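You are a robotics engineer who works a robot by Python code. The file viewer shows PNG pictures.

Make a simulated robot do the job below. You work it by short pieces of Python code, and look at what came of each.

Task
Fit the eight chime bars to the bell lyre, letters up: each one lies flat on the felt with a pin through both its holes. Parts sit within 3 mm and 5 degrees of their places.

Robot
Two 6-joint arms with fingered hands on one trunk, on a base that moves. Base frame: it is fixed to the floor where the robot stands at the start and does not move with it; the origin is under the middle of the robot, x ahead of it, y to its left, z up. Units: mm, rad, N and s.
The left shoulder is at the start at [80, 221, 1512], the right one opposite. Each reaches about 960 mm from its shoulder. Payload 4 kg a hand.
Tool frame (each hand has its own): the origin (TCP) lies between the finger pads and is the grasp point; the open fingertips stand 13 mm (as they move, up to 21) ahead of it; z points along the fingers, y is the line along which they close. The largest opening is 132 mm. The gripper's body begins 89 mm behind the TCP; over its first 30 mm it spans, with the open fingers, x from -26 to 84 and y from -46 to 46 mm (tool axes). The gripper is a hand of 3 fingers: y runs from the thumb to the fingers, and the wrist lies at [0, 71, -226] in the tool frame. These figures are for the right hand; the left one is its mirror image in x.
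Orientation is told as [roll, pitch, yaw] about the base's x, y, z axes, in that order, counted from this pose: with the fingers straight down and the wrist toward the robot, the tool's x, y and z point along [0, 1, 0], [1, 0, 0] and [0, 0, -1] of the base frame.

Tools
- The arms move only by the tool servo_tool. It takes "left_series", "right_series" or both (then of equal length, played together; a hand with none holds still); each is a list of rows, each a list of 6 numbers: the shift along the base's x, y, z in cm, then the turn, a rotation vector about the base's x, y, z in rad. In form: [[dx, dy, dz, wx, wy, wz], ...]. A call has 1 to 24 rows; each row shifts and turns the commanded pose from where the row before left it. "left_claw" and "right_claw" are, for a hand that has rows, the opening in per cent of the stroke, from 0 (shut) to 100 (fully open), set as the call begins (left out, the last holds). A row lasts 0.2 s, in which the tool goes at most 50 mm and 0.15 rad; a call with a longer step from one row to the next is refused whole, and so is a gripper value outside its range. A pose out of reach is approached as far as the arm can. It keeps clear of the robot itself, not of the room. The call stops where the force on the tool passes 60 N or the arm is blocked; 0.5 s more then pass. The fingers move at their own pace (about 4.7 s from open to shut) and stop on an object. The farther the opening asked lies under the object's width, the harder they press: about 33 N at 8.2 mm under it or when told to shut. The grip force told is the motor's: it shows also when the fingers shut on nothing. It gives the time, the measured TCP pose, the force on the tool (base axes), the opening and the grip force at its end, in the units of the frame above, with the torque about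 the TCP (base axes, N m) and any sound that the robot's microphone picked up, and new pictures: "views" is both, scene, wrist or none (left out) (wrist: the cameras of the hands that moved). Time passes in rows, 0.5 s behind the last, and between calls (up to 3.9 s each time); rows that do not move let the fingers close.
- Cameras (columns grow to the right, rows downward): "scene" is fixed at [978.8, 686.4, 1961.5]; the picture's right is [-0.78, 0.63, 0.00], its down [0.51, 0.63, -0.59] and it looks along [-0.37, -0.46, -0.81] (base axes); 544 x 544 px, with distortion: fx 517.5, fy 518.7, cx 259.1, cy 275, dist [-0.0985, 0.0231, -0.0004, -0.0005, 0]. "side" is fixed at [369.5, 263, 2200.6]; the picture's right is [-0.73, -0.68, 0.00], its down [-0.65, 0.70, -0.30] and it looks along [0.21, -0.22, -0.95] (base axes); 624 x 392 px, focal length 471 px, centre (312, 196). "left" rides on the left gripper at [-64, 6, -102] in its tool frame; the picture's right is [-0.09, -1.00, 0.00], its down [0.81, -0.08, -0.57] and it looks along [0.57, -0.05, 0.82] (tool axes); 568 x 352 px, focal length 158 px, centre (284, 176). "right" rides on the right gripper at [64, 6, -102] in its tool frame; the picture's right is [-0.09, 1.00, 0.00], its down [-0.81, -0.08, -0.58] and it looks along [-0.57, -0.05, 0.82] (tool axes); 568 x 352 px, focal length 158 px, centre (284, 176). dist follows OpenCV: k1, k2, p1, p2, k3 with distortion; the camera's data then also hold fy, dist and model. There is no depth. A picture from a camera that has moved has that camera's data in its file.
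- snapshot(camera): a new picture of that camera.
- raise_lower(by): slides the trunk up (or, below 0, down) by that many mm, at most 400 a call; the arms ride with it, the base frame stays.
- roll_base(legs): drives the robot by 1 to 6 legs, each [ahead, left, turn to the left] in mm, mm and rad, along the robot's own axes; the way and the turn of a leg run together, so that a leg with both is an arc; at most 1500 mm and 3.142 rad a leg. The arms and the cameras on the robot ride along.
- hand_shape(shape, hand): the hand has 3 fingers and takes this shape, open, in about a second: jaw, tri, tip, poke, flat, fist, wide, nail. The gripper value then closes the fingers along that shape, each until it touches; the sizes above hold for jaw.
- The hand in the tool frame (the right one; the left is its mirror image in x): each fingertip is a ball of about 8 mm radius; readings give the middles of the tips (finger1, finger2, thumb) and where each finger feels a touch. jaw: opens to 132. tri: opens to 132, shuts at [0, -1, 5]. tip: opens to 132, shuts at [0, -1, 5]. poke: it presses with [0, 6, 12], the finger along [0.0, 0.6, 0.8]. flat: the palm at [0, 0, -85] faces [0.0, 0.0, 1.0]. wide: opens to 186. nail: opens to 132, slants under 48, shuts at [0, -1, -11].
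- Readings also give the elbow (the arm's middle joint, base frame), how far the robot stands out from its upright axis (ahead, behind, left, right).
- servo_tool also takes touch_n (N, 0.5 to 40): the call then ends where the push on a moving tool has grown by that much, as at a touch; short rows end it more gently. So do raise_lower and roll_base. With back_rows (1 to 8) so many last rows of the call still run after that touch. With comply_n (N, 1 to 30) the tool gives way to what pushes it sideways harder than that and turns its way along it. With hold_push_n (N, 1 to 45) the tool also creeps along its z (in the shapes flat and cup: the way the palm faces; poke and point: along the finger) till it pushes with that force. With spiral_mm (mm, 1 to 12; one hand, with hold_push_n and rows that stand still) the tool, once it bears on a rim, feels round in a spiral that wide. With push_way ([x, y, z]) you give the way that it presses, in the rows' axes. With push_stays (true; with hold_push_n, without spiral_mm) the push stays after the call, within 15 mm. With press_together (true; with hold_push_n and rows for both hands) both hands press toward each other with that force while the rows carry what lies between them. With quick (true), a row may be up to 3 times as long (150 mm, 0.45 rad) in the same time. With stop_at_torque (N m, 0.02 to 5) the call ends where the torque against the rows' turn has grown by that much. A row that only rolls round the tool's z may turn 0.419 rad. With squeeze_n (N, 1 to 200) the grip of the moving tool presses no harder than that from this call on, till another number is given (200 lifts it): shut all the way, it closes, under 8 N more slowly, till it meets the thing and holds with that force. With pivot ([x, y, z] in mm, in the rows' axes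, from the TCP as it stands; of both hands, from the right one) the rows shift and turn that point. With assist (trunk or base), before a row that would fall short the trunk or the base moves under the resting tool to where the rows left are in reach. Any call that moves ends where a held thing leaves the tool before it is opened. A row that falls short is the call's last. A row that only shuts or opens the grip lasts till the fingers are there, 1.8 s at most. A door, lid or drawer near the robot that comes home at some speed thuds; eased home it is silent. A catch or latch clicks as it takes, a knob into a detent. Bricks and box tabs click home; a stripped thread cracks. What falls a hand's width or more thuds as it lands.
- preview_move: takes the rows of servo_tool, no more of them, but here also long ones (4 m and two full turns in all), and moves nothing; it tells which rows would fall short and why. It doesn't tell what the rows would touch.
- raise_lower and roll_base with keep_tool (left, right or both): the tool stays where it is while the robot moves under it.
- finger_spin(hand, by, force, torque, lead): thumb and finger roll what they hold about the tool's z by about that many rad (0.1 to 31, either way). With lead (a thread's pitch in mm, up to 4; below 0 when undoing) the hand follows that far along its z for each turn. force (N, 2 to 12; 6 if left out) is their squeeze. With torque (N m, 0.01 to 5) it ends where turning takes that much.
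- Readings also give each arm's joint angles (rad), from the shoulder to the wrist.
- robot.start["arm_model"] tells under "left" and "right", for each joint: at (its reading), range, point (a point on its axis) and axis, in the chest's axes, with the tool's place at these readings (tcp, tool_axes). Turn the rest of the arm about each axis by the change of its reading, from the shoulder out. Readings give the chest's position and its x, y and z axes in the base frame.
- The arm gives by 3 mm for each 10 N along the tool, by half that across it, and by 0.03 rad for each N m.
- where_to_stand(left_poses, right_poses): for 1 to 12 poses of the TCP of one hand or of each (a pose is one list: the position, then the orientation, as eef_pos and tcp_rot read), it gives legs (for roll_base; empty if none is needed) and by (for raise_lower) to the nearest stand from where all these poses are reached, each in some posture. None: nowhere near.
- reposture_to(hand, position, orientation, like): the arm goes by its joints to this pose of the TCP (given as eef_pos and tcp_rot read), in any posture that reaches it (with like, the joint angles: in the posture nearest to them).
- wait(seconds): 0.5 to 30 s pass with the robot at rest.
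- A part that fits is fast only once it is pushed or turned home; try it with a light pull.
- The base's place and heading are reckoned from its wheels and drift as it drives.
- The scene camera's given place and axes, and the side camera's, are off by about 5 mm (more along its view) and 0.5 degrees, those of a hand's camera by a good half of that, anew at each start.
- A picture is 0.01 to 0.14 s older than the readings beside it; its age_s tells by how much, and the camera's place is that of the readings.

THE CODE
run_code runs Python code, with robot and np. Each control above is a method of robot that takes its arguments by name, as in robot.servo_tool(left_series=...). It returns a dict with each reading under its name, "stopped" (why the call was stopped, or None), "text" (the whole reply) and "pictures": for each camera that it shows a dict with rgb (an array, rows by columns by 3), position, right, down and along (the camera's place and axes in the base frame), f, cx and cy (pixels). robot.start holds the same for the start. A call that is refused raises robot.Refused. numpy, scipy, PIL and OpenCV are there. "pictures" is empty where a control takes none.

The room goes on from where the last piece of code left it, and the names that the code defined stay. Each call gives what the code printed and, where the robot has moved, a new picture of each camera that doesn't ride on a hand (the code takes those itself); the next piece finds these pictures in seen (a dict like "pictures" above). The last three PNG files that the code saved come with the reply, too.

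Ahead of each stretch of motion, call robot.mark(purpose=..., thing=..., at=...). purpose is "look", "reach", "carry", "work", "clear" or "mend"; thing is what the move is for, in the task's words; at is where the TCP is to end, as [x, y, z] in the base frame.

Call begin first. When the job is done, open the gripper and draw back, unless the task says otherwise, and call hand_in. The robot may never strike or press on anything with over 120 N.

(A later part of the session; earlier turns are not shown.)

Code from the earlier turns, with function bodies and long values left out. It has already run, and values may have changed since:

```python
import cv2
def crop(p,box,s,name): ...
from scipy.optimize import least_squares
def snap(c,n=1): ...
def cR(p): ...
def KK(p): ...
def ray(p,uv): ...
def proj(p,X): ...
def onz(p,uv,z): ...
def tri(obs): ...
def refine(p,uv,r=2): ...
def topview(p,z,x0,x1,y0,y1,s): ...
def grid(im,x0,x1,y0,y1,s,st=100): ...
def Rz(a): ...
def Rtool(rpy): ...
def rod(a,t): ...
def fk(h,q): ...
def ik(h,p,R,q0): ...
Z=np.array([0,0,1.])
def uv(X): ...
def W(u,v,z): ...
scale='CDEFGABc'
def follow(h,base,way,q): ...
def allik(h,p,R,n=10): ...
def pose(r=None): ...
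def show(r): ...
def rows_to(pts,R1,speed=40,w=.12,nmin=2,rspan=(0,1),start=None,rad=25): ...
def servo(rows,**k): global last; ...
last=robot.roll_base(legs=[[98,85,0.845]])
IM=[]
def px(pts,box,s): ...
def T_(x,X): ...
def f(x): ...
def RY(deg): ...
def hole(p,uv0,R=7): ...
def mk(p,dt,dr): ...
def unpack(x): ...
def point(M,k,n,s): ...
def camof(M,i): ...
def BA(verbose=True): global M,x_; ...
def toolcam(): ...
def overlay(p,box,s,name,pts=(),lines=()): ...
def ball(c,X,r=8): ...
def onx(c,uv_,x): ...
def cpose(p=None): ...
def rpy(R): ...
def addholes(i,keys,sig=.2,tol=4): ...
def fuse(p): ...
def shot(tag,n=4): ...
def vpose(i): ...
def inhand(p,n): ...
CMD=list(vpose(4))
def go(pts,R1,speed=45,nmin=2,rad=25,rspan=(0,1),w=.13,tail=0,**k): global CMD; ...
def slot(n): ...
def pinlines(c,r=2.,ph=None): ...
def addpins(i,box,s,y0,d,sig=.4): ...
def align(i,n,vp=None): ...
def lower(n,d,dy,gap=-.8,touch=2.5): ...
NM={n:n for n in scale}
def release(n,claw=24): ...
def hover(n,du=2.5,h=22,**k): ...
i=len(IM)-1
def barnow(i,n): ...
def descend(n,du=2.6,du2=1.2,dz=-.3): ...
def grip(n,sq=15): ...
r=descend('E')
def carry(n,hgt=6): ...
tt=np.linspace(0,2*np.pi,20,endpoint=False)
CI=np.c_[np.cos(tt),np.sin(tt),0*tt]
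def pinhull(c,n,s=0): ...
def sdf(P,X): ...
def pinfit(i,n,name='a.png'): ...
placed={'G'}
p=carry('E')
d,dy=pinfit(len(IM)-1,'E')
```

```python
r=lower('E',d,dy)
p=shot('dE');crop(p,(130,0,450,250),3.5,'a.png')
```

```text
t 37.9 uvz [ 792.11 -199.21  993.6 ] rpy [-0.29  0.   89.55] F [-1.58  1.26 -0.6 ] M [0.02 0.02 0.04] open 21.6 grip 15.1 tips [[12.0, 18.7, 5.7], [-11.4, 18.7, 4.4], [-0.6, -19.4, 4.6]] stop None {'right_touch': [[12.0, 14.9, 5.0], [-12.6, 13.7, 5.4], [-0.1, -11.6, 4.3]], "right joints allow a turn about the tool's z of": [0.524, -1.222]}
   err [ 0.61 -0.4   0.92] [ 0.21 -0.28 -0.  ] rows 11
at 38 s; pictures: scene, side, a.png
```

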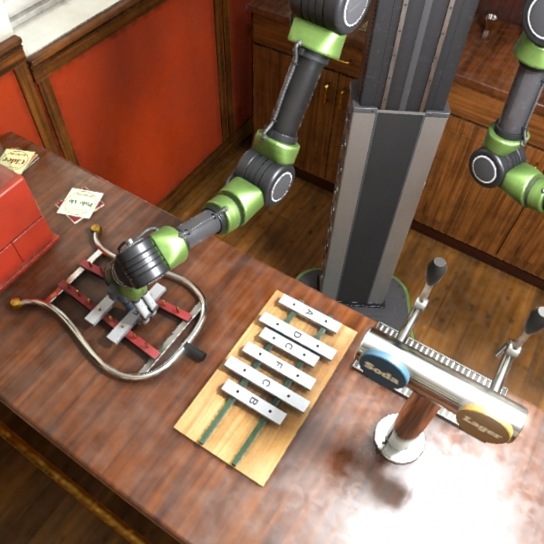

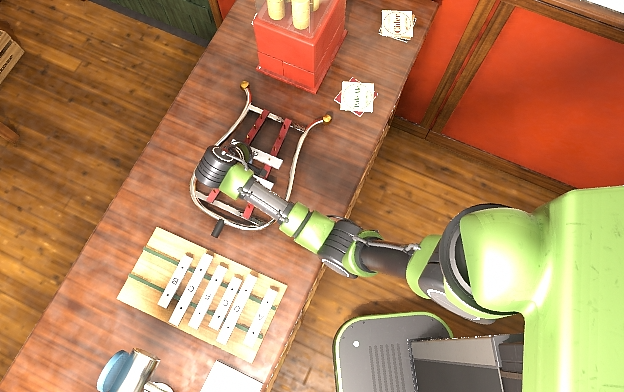

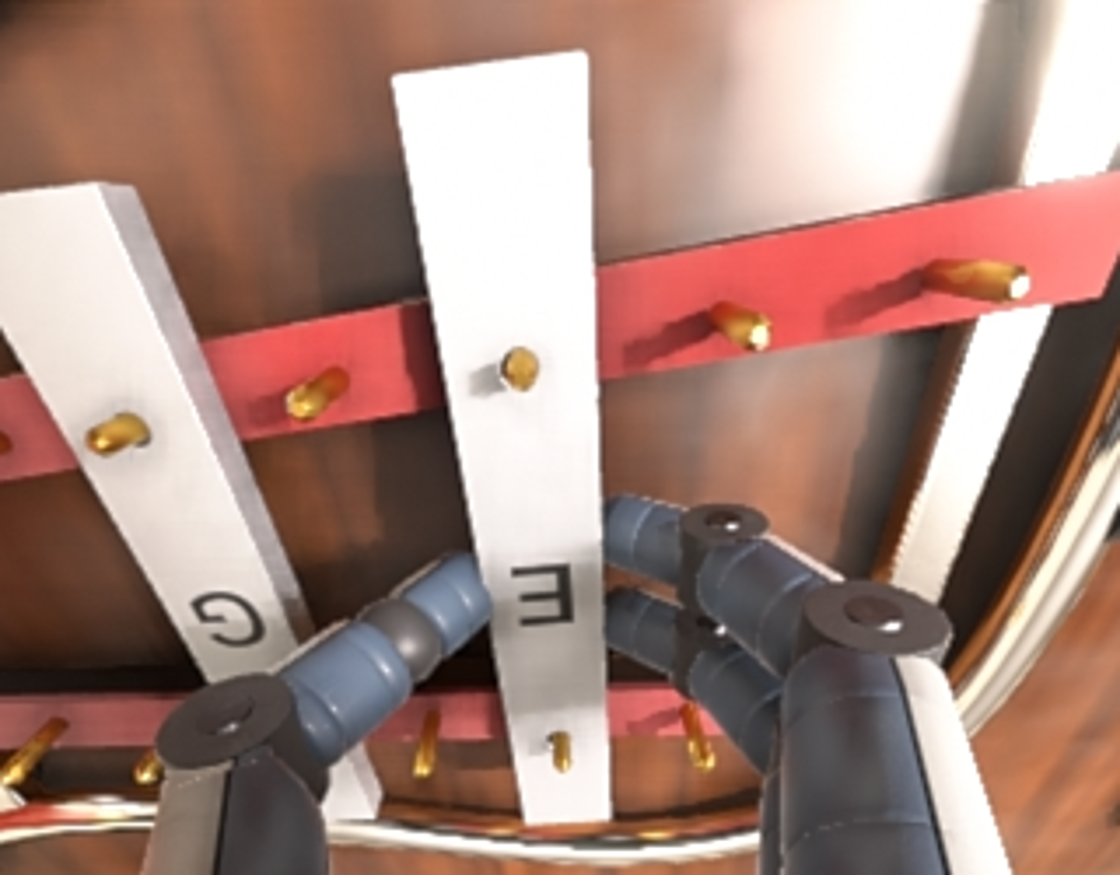

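```python
p=release('E');placed.add('E');assert last['right_opening']>29
p=hover('B',du=1.5,tail=1);i=len(IM)-1
addholes(i,[('C',0),('F',0),('c',0),('c',1),('D',0),('D',1),('A',1)],tol=8);BA(False);print(M['im'][i])
crop(p,(0,0,568,352),2.,'b.png')
X,a=barnow(i,'B');assert np.linalg.norm(uv(X)[:2]-M['bar'][6][:2])<5 and abs(a)<3
r=descend('B',du2=1.8)
if not r['stopped']: p=grip('B')
else: p=shot('x')
crop(p,(184,0,384,260),3,'a.png')
```

```text
t 39.0 uvz [ 792.43 -199.85  993.5 ] rpy [-0.29  0.   89.55] F [-0.03  0.22  0.2 ] M [-0.01  0.   -0.02] open 30.5 grip 0.2 tips [[11.9, 24.4, 5.8], [-12.0, 23.7, 5.6], [0.1, -25.3, 3.4]] stop None {'left_mean force': [-0.09, -0.07, 0.04], 'right_mean force': [-0.92, 0.6, 0.08], "right joints allow a turn about the tool's z of": [0.524, -1.222]}
t 43.6 uvz [ 823.25  130.72 1014.3 ] rpy [   0.     -0.17 -179.52] F [-0.32 -0.   -0.8 ] M [ 0.   -0.02 -0.03] open 30.7 grip 0.1 tips [[11.9, 24.4, 5.8], [-12.0, 23.7, 5.6], [0.1, -25.3, 3.4]] stop None {"right joints allow a turn about the tool's z of": [1.745, -0.175]}
   err [-1.88  0.81  1.26] [ 0.14  0.14 -0.03] rows 22
C 0 [347.29  81.72] [1.68 1.25] 69 True
F 0 [415.72  86.31] [1.6  1.34] 65 True
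c 0 [484.93  86.21] [1.85 1.43] 62 True
c 1 [435.78 173.47] [1.33 1.15] 21 True
D 0 [550.26  61.15] [1.71 1.44] 81 True
D 1 [463.77 182.09] [1.25 1.12] 19 True
A 1 [543.78 165.33] [2.   0.88] 24 True
1 rms 0.14 max 0.39; 0 rms 0.32 max 1.22; S rms 0.11 max 0.33; D rms 0.17 max 0.49; 2 rms 0.2 max 0.54; 3 rms 0.02 max 0.03; 4 rms 0.06 max 0.1; 5 rms 0.31 max 0.56; 8 rms 0.06 max 0.11; 13 rms 0.05 max 0.09; tips [ 0.2  -0.91  0.84  0.81 -0.82  0.8   0.14 -0.7  -0.25 -0.14  0.59  0.23]
mt [-0.1  -0.59 -3.13] +- [0.34 0.39 0.72]
mr [-0.79 -2.8  -2.18] +- [1.4  1.32 1.64]
zb 990.6104701276115 +- 0.7664412050297984
ly [ 790.04 -251.5   986.71   -0.36   35.88   20.06] +- [0.57 0.45 0.86 0.12 0.1  0.27]
sp [104.8   99.02  93.35  90.73  85.69  80.69  76.22  74.29] +- [0.31 0.27 0.31 0.24 0.27 0.32 0.3  0.22]
cam in tool [  66.29    6.11 -104.22]
[-0.68 -0.69  0.11  0.53 -0.58 -0.49]
B at [822.17 130.02 990.61] 0.01 spacing 76.9 model [823.73 129.95   0.41] 76.2
B at [822.17 130.02 990.61] 0.01 spacing 76.9 model [823.73 129.95   0.41] 76.2
cmd-vis [ 1.17 -0.2  -0.74]
t 45.8 uvz [826.38 128.73 992.6 ] rpy [ -0.06  -0.29 179.97] F [ 0.7  -0.44  3.1 ] M [-0.03  0.1   0.02] open 31.2 grip 0.1 tips [[11.9, 24.4, 5.8], [-12.0, 23.7, 5.6], [0.1, -25.3, 3.4]] stop None {'right_touch': [[11.5, 36.6, 2.1], [-11.2, 36.3, 2.2], None], "right joints allow a turn about the tool's z of": [2.443, -0.175]}
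   err [-0.74 -0.76  2.1 ] [-0.04  0.29 -0.14] rows 7
t 47.1 uvz [826.7  129.37 989.6 ] rpy [ -0.06  -0.23 179.97] F [-0.13  0.25 -0.1 ] M [ 0.03 -0.06 -0.01] open 24.2 grip 15.4 tips [[12.1, 18.8, 5.1], [-11.8, 18.9, 4.5], [-0.5, -18.5, 2.8]] stop None {'left_mean force': [-0.2, 0.18, 0.25], 'right_mean force': [0.31, 0.02, 0.98], 'right_touch': [[10.9, 14.3, 5.4], [-12.7, 14.0, 5.0], [0.1, -11.8, 3.9]], "right joints allow a turn about the tool's z of": [2.443, -0.175]}
in hand [ 38.1    0.86  -2.42 -38.11   1.32  -2.42]
at 47 s; pictures: scene, side, b.png, a.png
```

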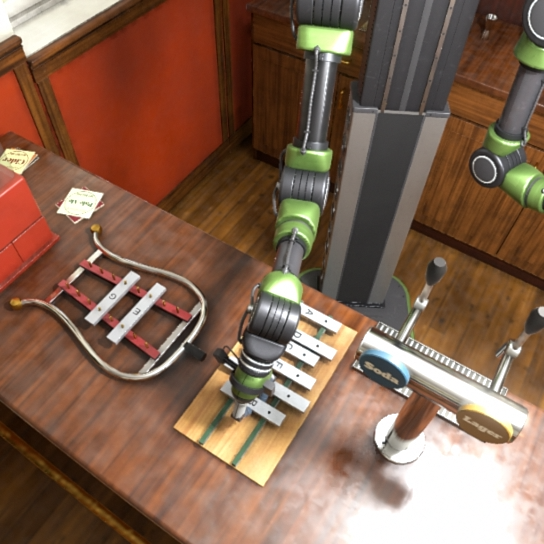

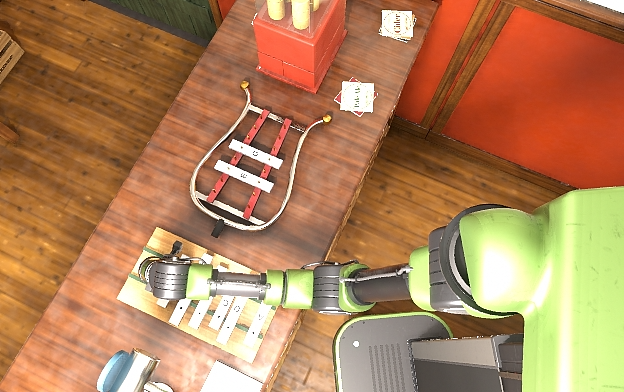

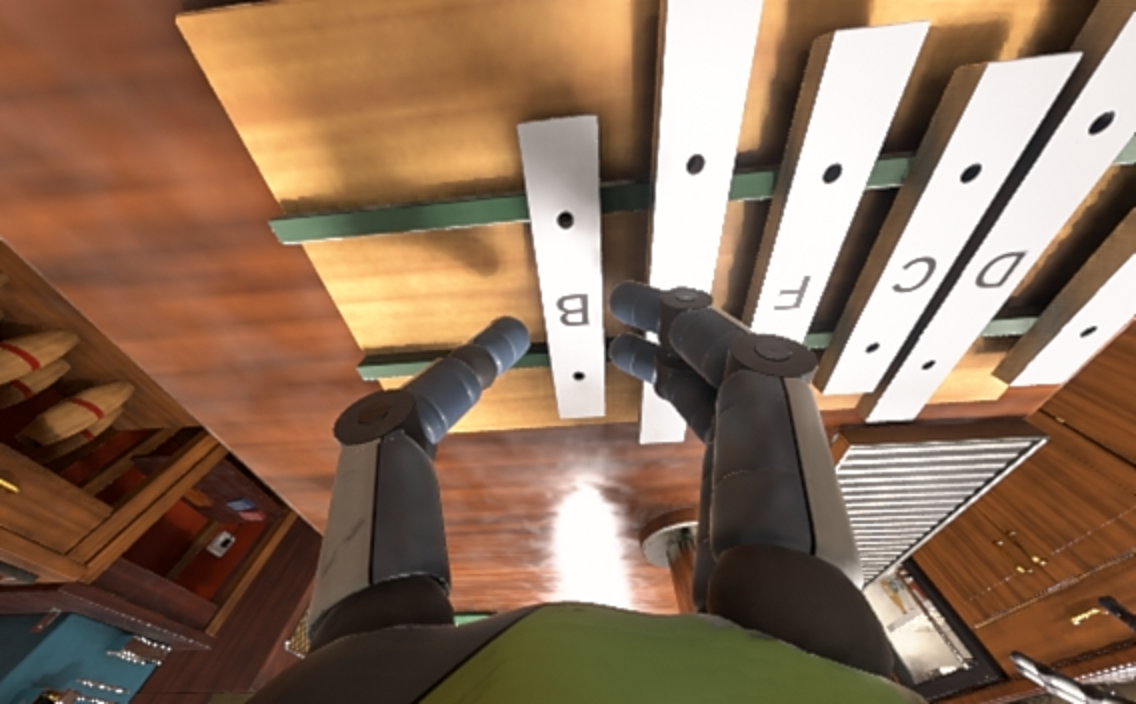

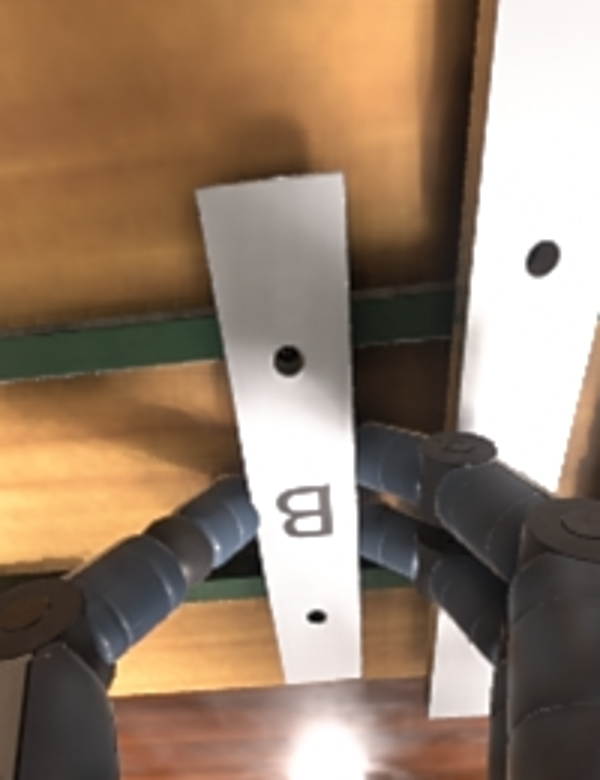

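```python
p=carry('B');d,dy=pinfit(len(IM)-1,'B')
```

```text
t 52.2 uvz [ 789.36 -341.84 1019.7 ] rpy [ 0.06 -0.29 89.77] F [ 0.79 -0.16 -0.6 ] M [-0.02 -0.   -0.03] open 22.9 grip 15.1 tips [[12.1, 18.8, 5.1], [-11.8, 18.9, 4.5], [0.6, -18.4, 3.9]] stop None {'right_touch': [[11.9, 12.8, 4.9], [-11.8, 12.9, 5.2], [0.0, -13.0, 4.5]], "right joints allow a turn about the tool's z of": [1.047, -0.873]}
   err [-0.89 -1.15  0.56] [ 0.27 -0.04  0.04] rows 21
pin fit shift [-0.52  0.01 -1.32]
vpose [ 788.87 -342.55 1018.29] [-0.04 -0.27 89.68] in hand [ 37.9    0.02  -1.28 -38.31   0.51  -1.28] 
 pin top - hole top [  0.41   1.36 -12.78   0.41   0.81 -12.83] dyaw -0.41
at 52 s; pictures: scene, side, a.png
```

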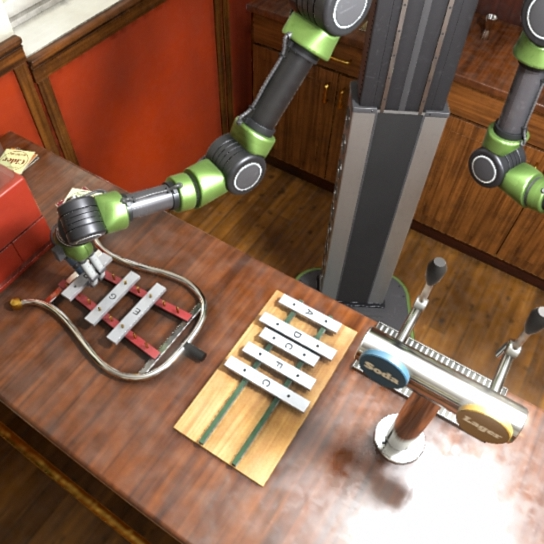

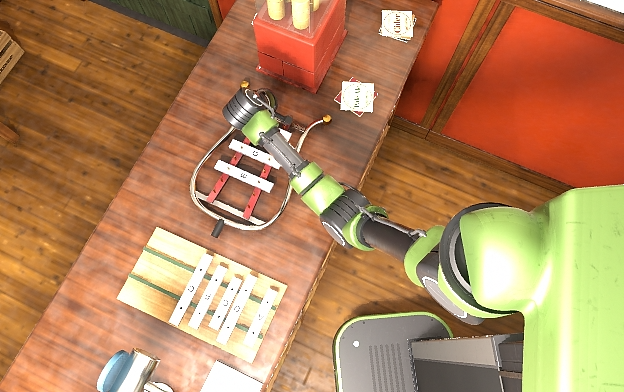

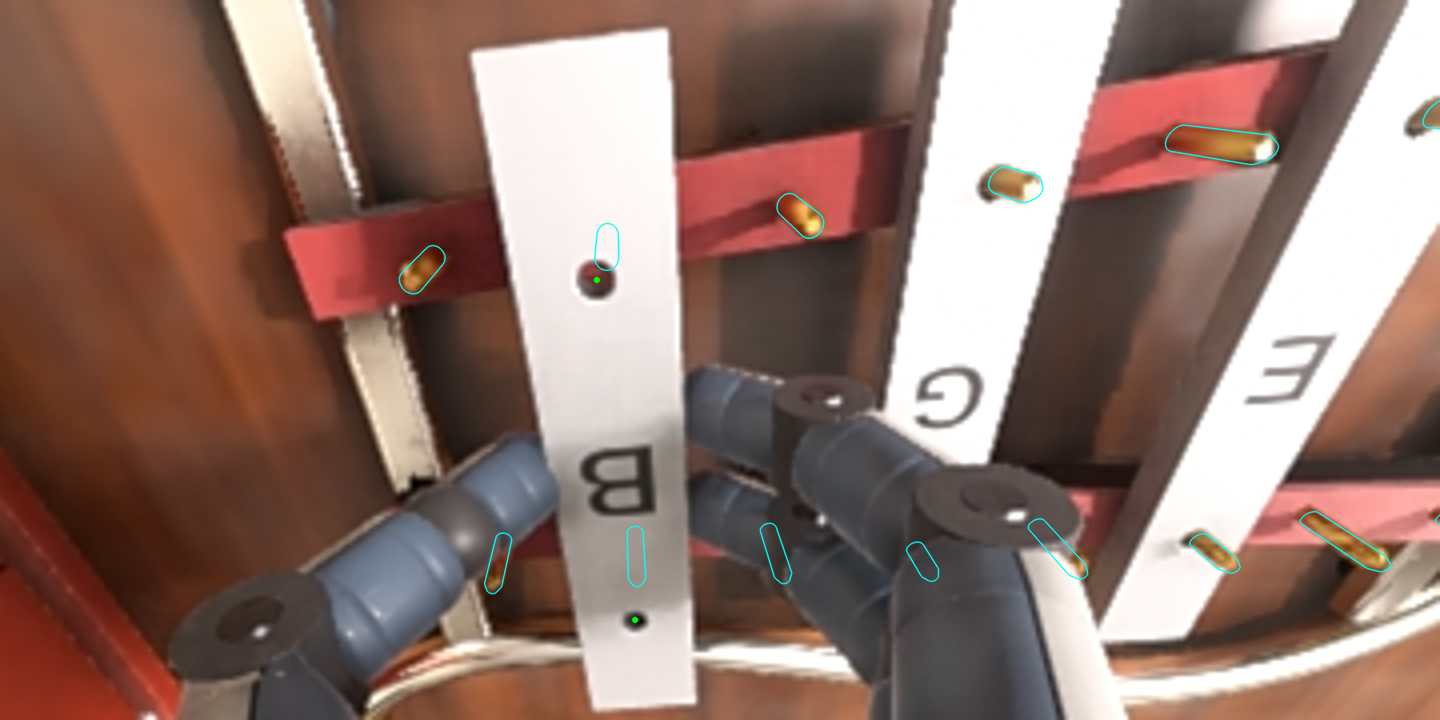

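```python
def damp(d,k=.7,du=0): return W(uv(d)[0]*k+du,uv(d)[1]*k,d[2])
r=lower('B',damp(d),dy,gap=-1.5)
p=shot('dB');crop(p,(130,0,450,250),3.5,'a.png')
```

```text
t 54.6 uvz [ 788.85 -340.82  995.2 ] rpy [-0.17  0.06 89.32] F [ 0.06  0.82 -1.  ] M [-0.   -0.01 -0.01] open 22.7 grip 14.5 tips [[12.1, 18.8, 5.1], [-11.8, 18.9, 4.5], [0.6, -18.4, 3.9]] stop None {'right_touch': [[10.6, 13.2, 4.7], [-12.4, 13.2, 4.8], [0.2, -13.1, 4.2]], "right joints allow a turn about the tool's z of": [1.745, -0.873]}
   err [-0.78 -0.52  1.26] [-0.02 -0.17  0.01] rows 10
at 55 s; pictures: scene, side, a.png
```

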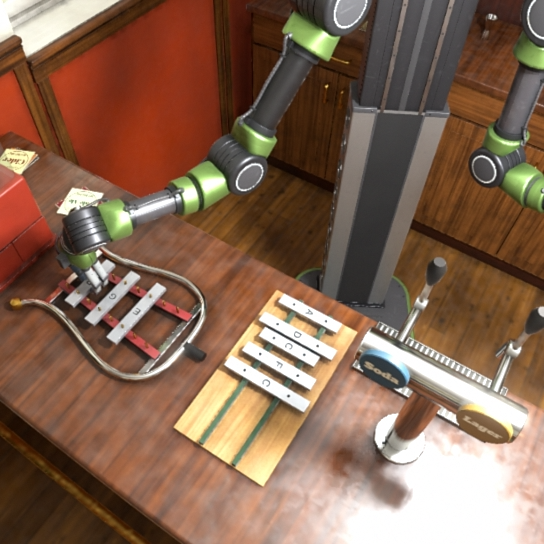

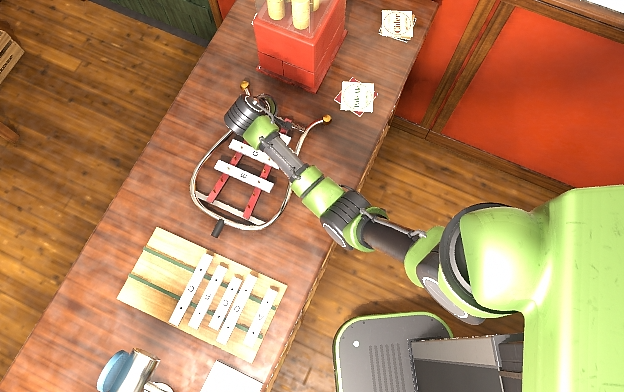

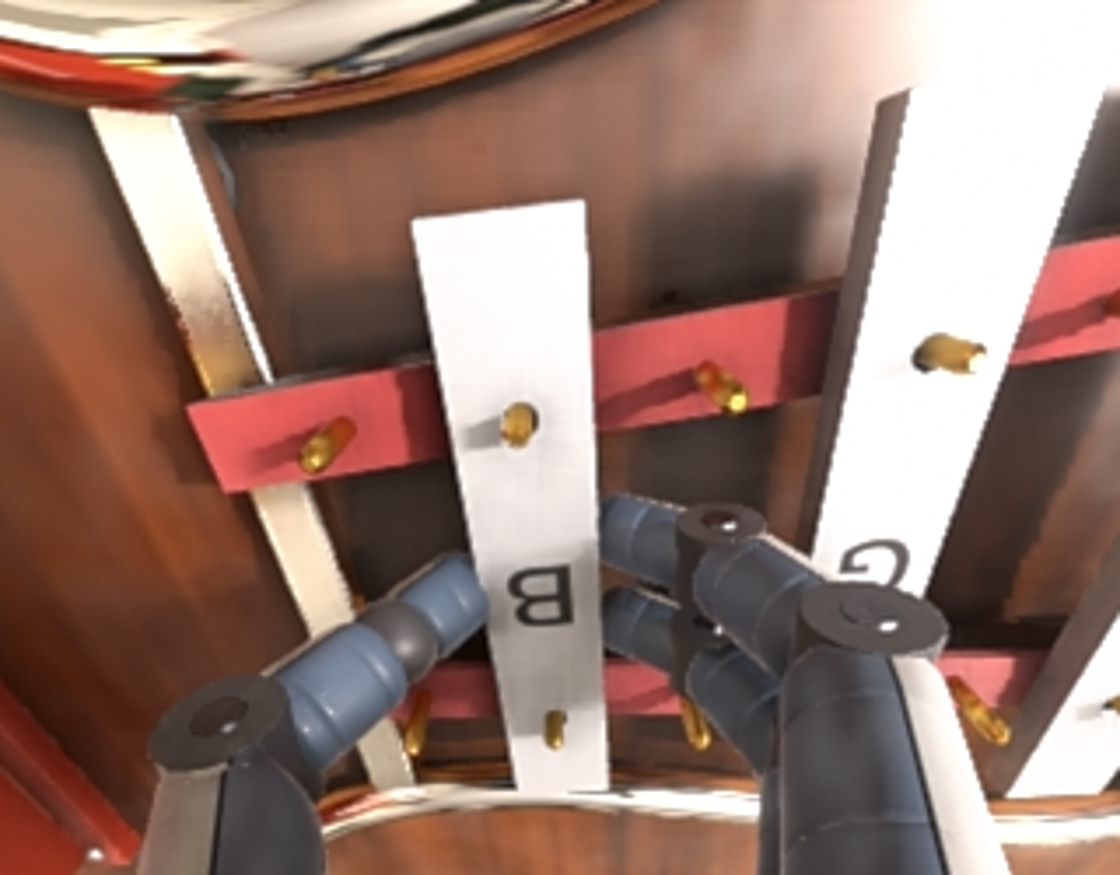

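```python
p=release('B');placed.add('B');assert last['right_opening']>29
crop(p,(130,0,450,250),2.5,'c.png')
p=hover('C',du=1.5,tail=1);i=len(IM)-1
crop(p,(0,0,568,352),2.,'b.png')
X,a=barnow(i,'C');assert np.linalg.norm(uv(X)[:2]-M['bar'][0][:2])<5 and abs(a)<3
r=descend('C',du=3.2,du2=2.2,dz=.5)
if not r['stopped']: p=grip('C')
else: p=shot('x')
crop(p,(184,0,384,260),3,'a.png')
```

```text
t 55.8 uvz [ 788.85 -340.82  995.6 ] rpy [-0.17  0.06 89.32] F [-0.09  0.03  0.4 ] M [-0.01  0.   -0.03] open 30.7 grip 0.2 tips [[12.3, 23.0, 5.1], [-11.4, 23.2, 4.6], [-0.1, -23.8, 3.6]] stop None {'left_mean force': [-0.16, 0.1, 0.02], 'right_mean force': [-0.12, 0.32, -0.52], "right joints allow a turn about the tool's z of": [1.745, -0.873]}
t 61.1 uvz [ 775.28  130.03 1013.6 ] rpy [  -0.17    0.06 -179.69] F [-0.16 -0.16  0.3 ] M [-0.03 -0.01  0.  ] open 31.0 grip 0.1 tips [[12.3, 23.0, 5.1], [-12.0, 23.9, 5.6], [0.2, -25.3, 4.3]] stop None {"right joints allow a turn about the tool's z of": [1.571, -0.175]}
   err [-0.98  0.18  0.71] [ 0.21 -0.02 -0.25] rows 22
C at [775.71 129.85 990.61] 0.22 spacing 105.0 model [775.64 129.69   0.37] 104.8
C at [775.71 129.85 990.61] 0.22 spacing 105.0 model [775.64 129.69   0.37] 104.8
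cmd-vis [ 0.98 -0.18 -0.71]
t 62.8 uvz [781.32 129.5  991.5 ] rpy [  -0.17    0.06 -179.69] F [-0.6  -0.54  0.  ] M [0.02 0.03 0.  ] open 31.5 grip 0.1 tips [[11.9, 23.7, 5.1], [-12.0, 23.9, 5.6], [0.2, -25.3, 4.3]] stop None {"right joints allow a turn about the tool's z of": [1.571, -0.175]}
   err [-0.66 -0.57  0.78] [ 0.24 -0.04 -0.06] rows 6
t 63.9 uvz [781.48 129.34 991.1 ] rpy [  -0.17    0.06 -179.69] F [-0.32 -0.    0.  ] M [-0.   -0.01 -0.02] open 21.8 grip 14.8 tips [[12.0, 19.0, 5.3], [-12.3, 18.4, 4.5], [0.6, -17.9, 4.3]] stop None {'left_mean force': [-0.19, -0.02, 0.1], 'right_mean force': [-0.38, -0.04, 0.21], 'right_touch': [[10.9, 14.0, 5.0], [-12.6, 13.9, 4.8], [0.2, -11.5, 4.2]], "right joints allow a turn about the tool's z of": [1.571, -0.175]}
in hand [ 51.8    0.56  -0.21 -52.99   1.2   -0.21]
at 64 s; pictures: scene, side, c.png, b.png, a.png
```

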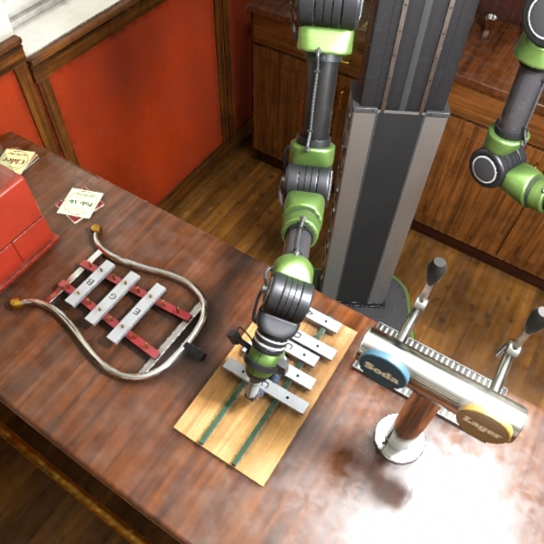

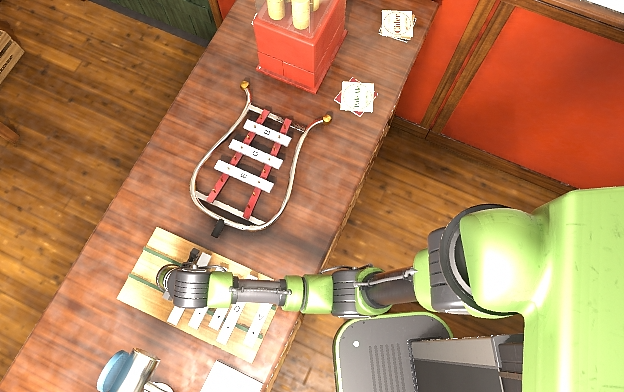

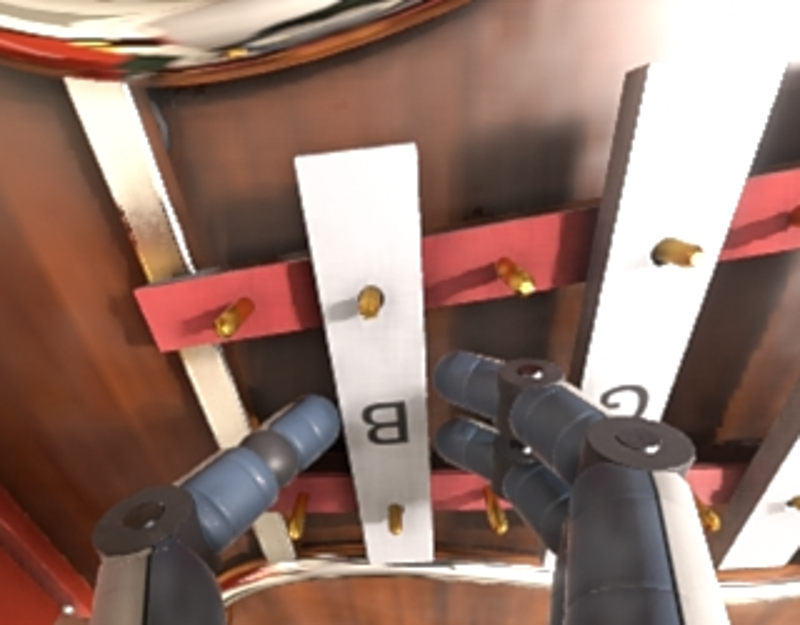

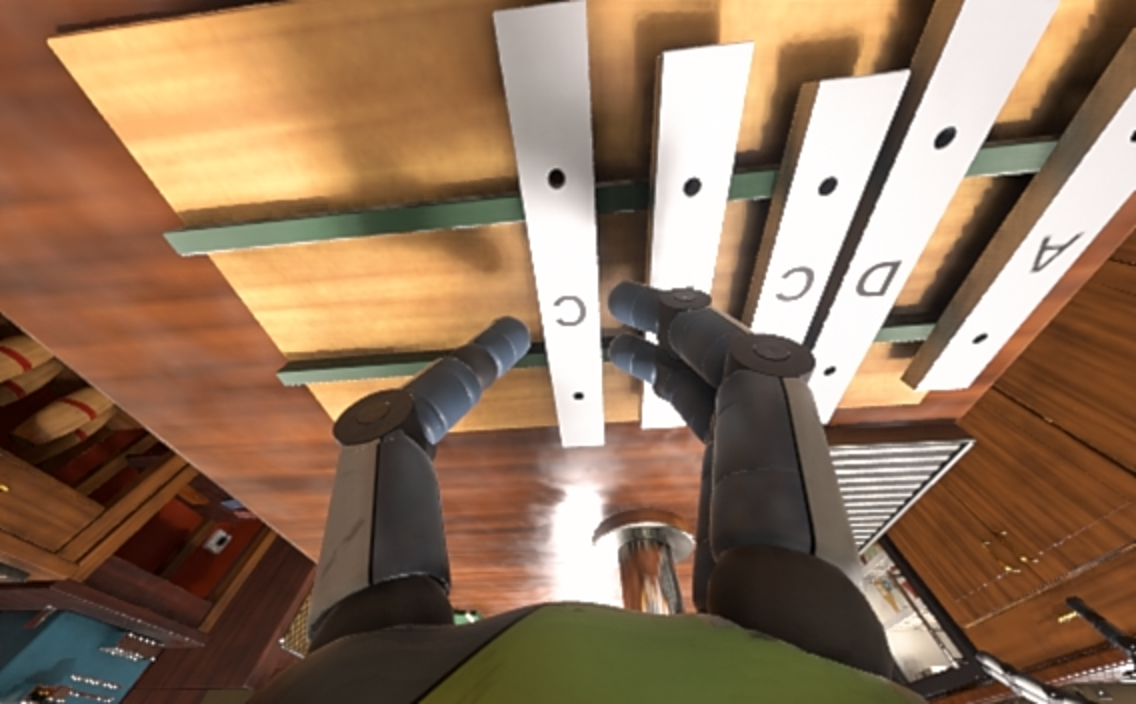

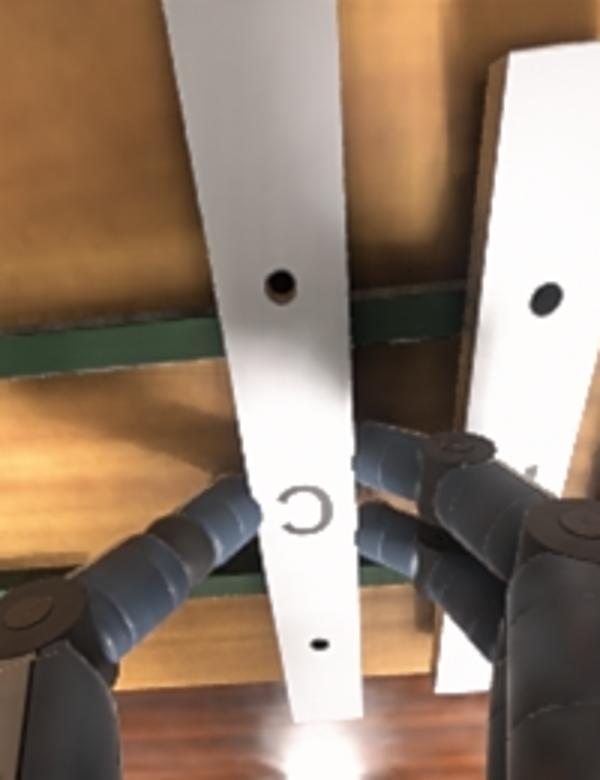

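```python
p=carry('C');d,dy=pinfit(len(IM)-1,'C')
```

```text
t 68.8 uvz [ 789.67 -127.37 1022.3 ] rpy [-0.17 -0.17 89.83] F [ 0.7  -0.13 -1.4 ] M [0.   0.   0.03] open 21.8 grip 15.4 tips [[12.0, 19.0, 5.3], [-12.3, 18.4, 4.5], [0.6, -17.9, 4.3]] stop None {'right_touch': [[11.1, 13.4, 4.9], [-11.8, 14.3, 4.9], [0.0, -12.3, 4.6]], "right joints allow a turn about the tool's z of": [0.349, -1.222]}
   err [-0.36 -1.5   0.98] [ 0.19 -0.28  0.1 ] rows 21
pin fit shift [-0.47 -1.36 -0.99]
vpose [ 790.21 -128.96 1021.26] [-0.28 -0.19 89.74] in hand [ 51.83   0.74   0.12 -52.97   1.42   0.12] 
 pin top - hole top [  0.05   2.4  -14.12   0.05   1.55 -14.63] dyaw -0.47
at 69 s; pictures: scene, side, a.png
```

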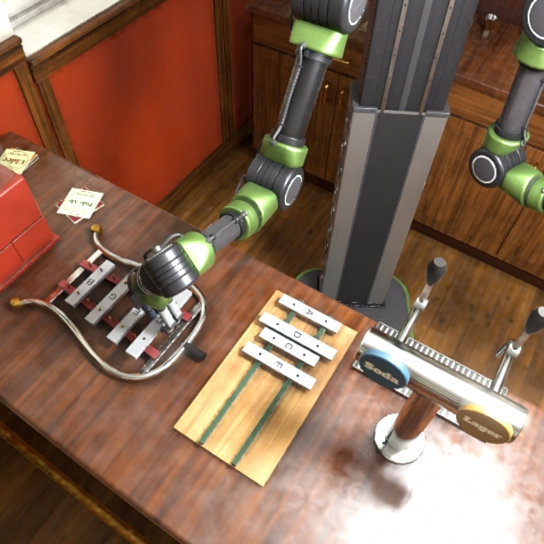

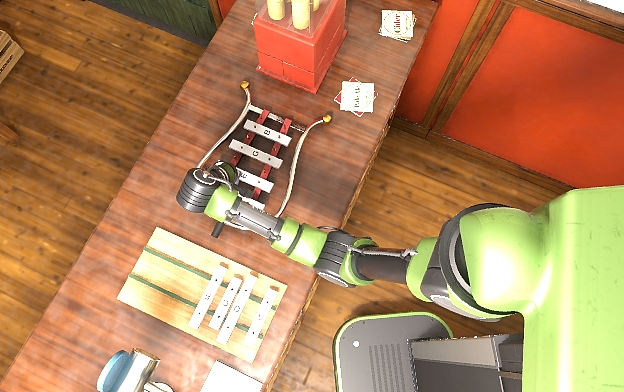

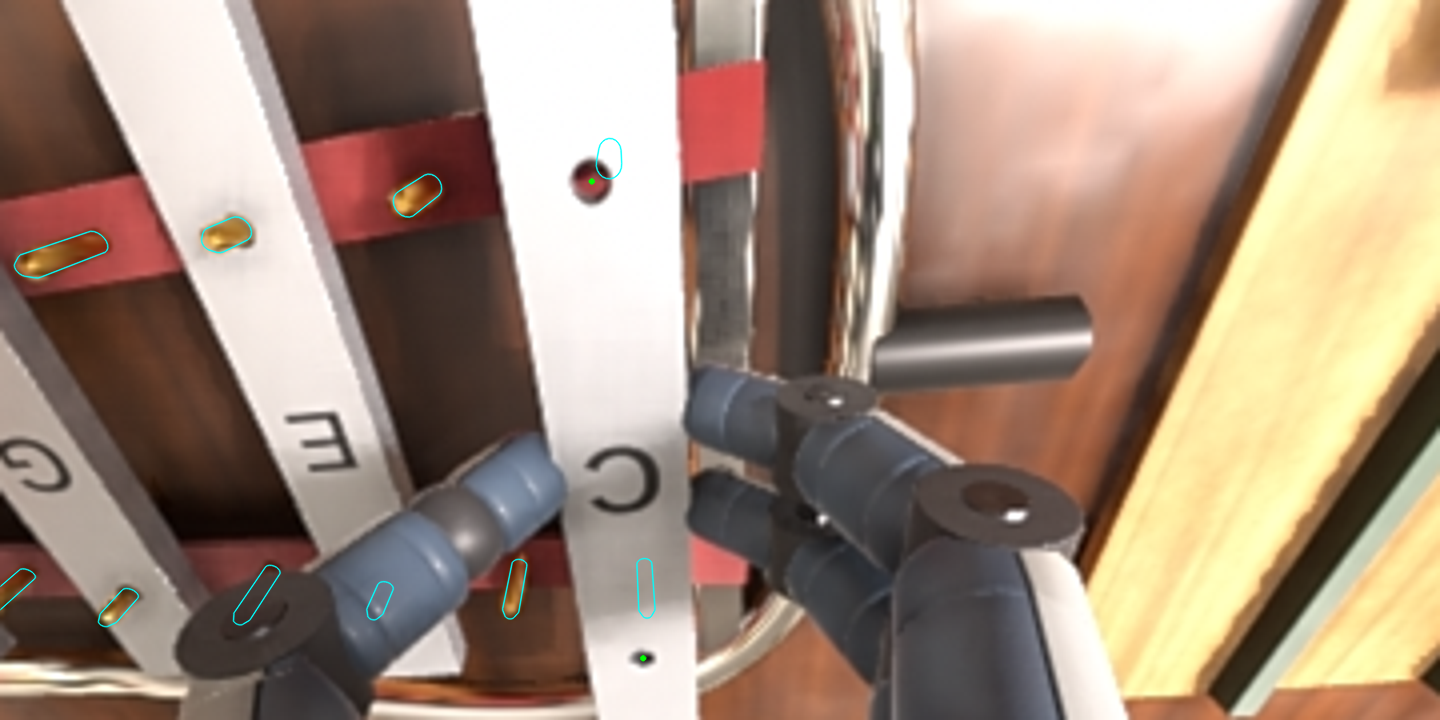

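```python
r=lower('C',damp(d,.85),dy,gap=-1.5)
p=shot('dC');crop(p,(130,0,450,250),3.5,'a.png')
```

```text
t 71.3 uvz [ 790.58 -126.51  995.7 ] rpy [-0.17 -0.23 89.32] F [ 0.66  0.41 -0.8 ] M [0. 0. 0.] open 21.8 grip 15.4 tips [[12.0, 19.0, 5.3], [-12.3, 18.4, 4.5], [0.6, -17.9, 4.3]] stop None {'right_touch': [[11.2, 14.2, 4.6], [-11.7, 14.4, 5.5], [-0.5, -11.4, 3.4]], "right joints allow a turn about the tool's z of": [0.349, -1.222]}
   err [-0.29 -1.92  0.77] [ 0.1  -0.18 -0.02] rows 11
at 71 s; pictures: scene, side, a.png
```

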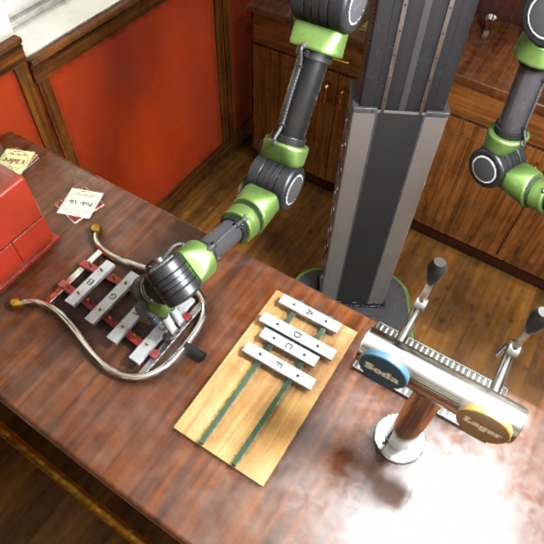

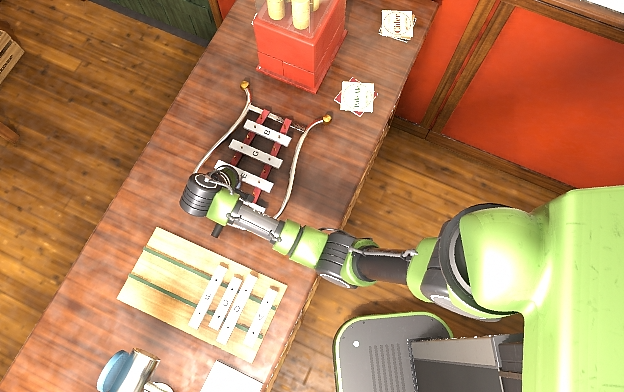

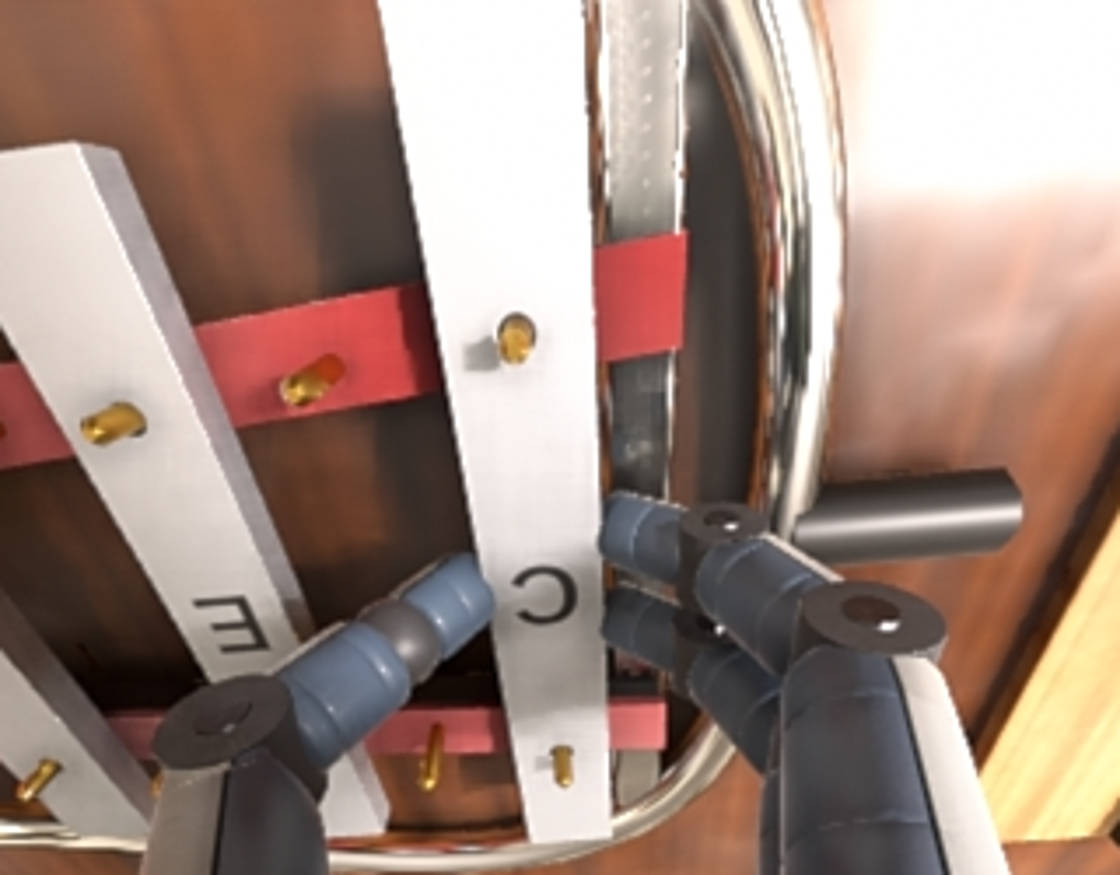

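```python
p=release('C');placed.add('C');assert last['right_opening']>29
p=hover('F',du=2.5,tail=1);i=len(IM)-1
crop(p,(0,0,568,352),2.,'b.png')
X,a=barnow(i,'F');assert np.linalg.norm(uv(X)[:2]-M['bar'][3][:2])<5 and abs(a)<3
r=descend('F',du=3.2,du2=2.2,dz=.5)
assert not r['stopped']
p=grip('F');crop(p,(184,0,384,260),3,'c.png')
h,_=inhand(p,'F');assert 20<last['right_opening']<26 and -3<h[0,2]<1.5
p=carry('F');d,dy=pinfit(len(IM)-1,'F')
```

```text
t 72.4 uvz [ 790.74 -126.36  996.  ] rpy [-0.17 -0.23 89.32] F [ 1.08 -0.25  0.2 ] M [-0.02 -0.03  0.02] open 29.5 grip 0.0 tips [[12.0, 24.0, 6.1], [-11.7, 24.8, 5.1], [0.1, -24.2, 4.3]] stop None {'left_mean force': [-0.08, 0.12, 0.15], 'right_mean force': [0.06, -0.29, -0.22], "right joints allow a turn about the tool's z of": [0.349, -1.222]}
t 77.0 uvz [ 729.68  127.92 1012.1 ] rpy [   0.     -0.29 -179.8 ] F [ 0.51 -0.38  0.5 ] M [ 0.02  0.   -0.02] open 29.9 grip 0.1 tips [[12.0, 24.0, 6.1], [-11.7, 24.8, 5.1], [0.1, -24.2, 4.3]] stop None {"right joints allow a turn about the tool's z of": [1.396, -0.175]}
   err [-0.06 -1.69  0.43] [ 0.11  0.48 -0.02] rows 22
F at [728.29 128.62 990.61] 0.25 spacing 90.9 model [727.62 129.48   0.2 ] 90.7
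F at [728.29 128.62 990.61] 0.25 spacing 90.9 model [727.62 129.48   0.2 ] 90.7
cmd-vis [ 0.06  1.69 -0.43]
t 78.6 uvz [732.24 130.23 991.2 ] rpy [  -0.11   -0.46 -179.74] F [-0.19 -0.25  0.1 ] M [-0.02 -0.   -0.03] open 29.9 grip 0.0 tips [[12.0, 24.0, 6.1], [-11.7, 24.8, 5.1], [0.1, -24.2, 4.3]] stop None {"right joints allow a turn about the tool's z of": [1.396, -0.175]}
   err [-0.73 -0.8   0.7 ] [ 0.08  0.35 -0.12] rows 6
t 79.7 uvz [733.73 128.68 990.9 ] rpy [  -0.06   -0.23 -179.8 ] F [ 0.22  0.03 -0.3 ] M [0.04 0.02 0.02] open 22.4 grip 15.3 tips [[12.2, 18.8, 4.6], [-12.1, 18.8, 4.8], [-0.5, -19.3, 3.0]] stop None {'left_mean force': [-0.1, 0.23, -0.15], 'right_mean force': [0.03, -0.04, 0.34], 'right_touch': [[10.9, 12.5, 5.4], [-11.6, 13.2, 4.8], [0.2, -12.7, 3.2]], "right joints allow a turn about the tool's z of": [1.396, -0.175]}
in hand [ 45.55   0.31  -0.73 -45.18   0.8   -0.73]
t 84.8 uvz [ 790.27 -236.12 1021.8 ] rpy [-0.34 -0.06 89.6 ] F [ 0.38  0.82 -0.9 ] M [ 0.01  0.03 -0.01] open 22.1 grip 15.5 tips [[12.2, 18.8, 4.6], [-12.1, 18.8, 4.8], [-0.5, -19.3, 3.0]] stop None {'right_touch': [[11.8, 13.0, 5.4], [-12.6, 12.9, 4.8], [1.0, -13.0, 4.6]], "right joints allow a turn about the tool's z of": [0.524, -1.047]}
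   err [-0.17 -2.62  0.64] [ 0.17 -0.33 -0.04] rows 21
pin fit shift [-0.84  0.84  0.3 ]
vpose [ 790.13 -235.53 1021.68] [-0.33 -0.17 89.61] in hand [ 45.17   0.5    0.5  -45.56   0.81   0.5 ] 
 pin top - hole top [ -0.18   1.45 -14.15  -0.18   1.19 -14.67] dyaw -0.16
at 85 s; pictures: scene, side, b.png, c.png, a.png
```

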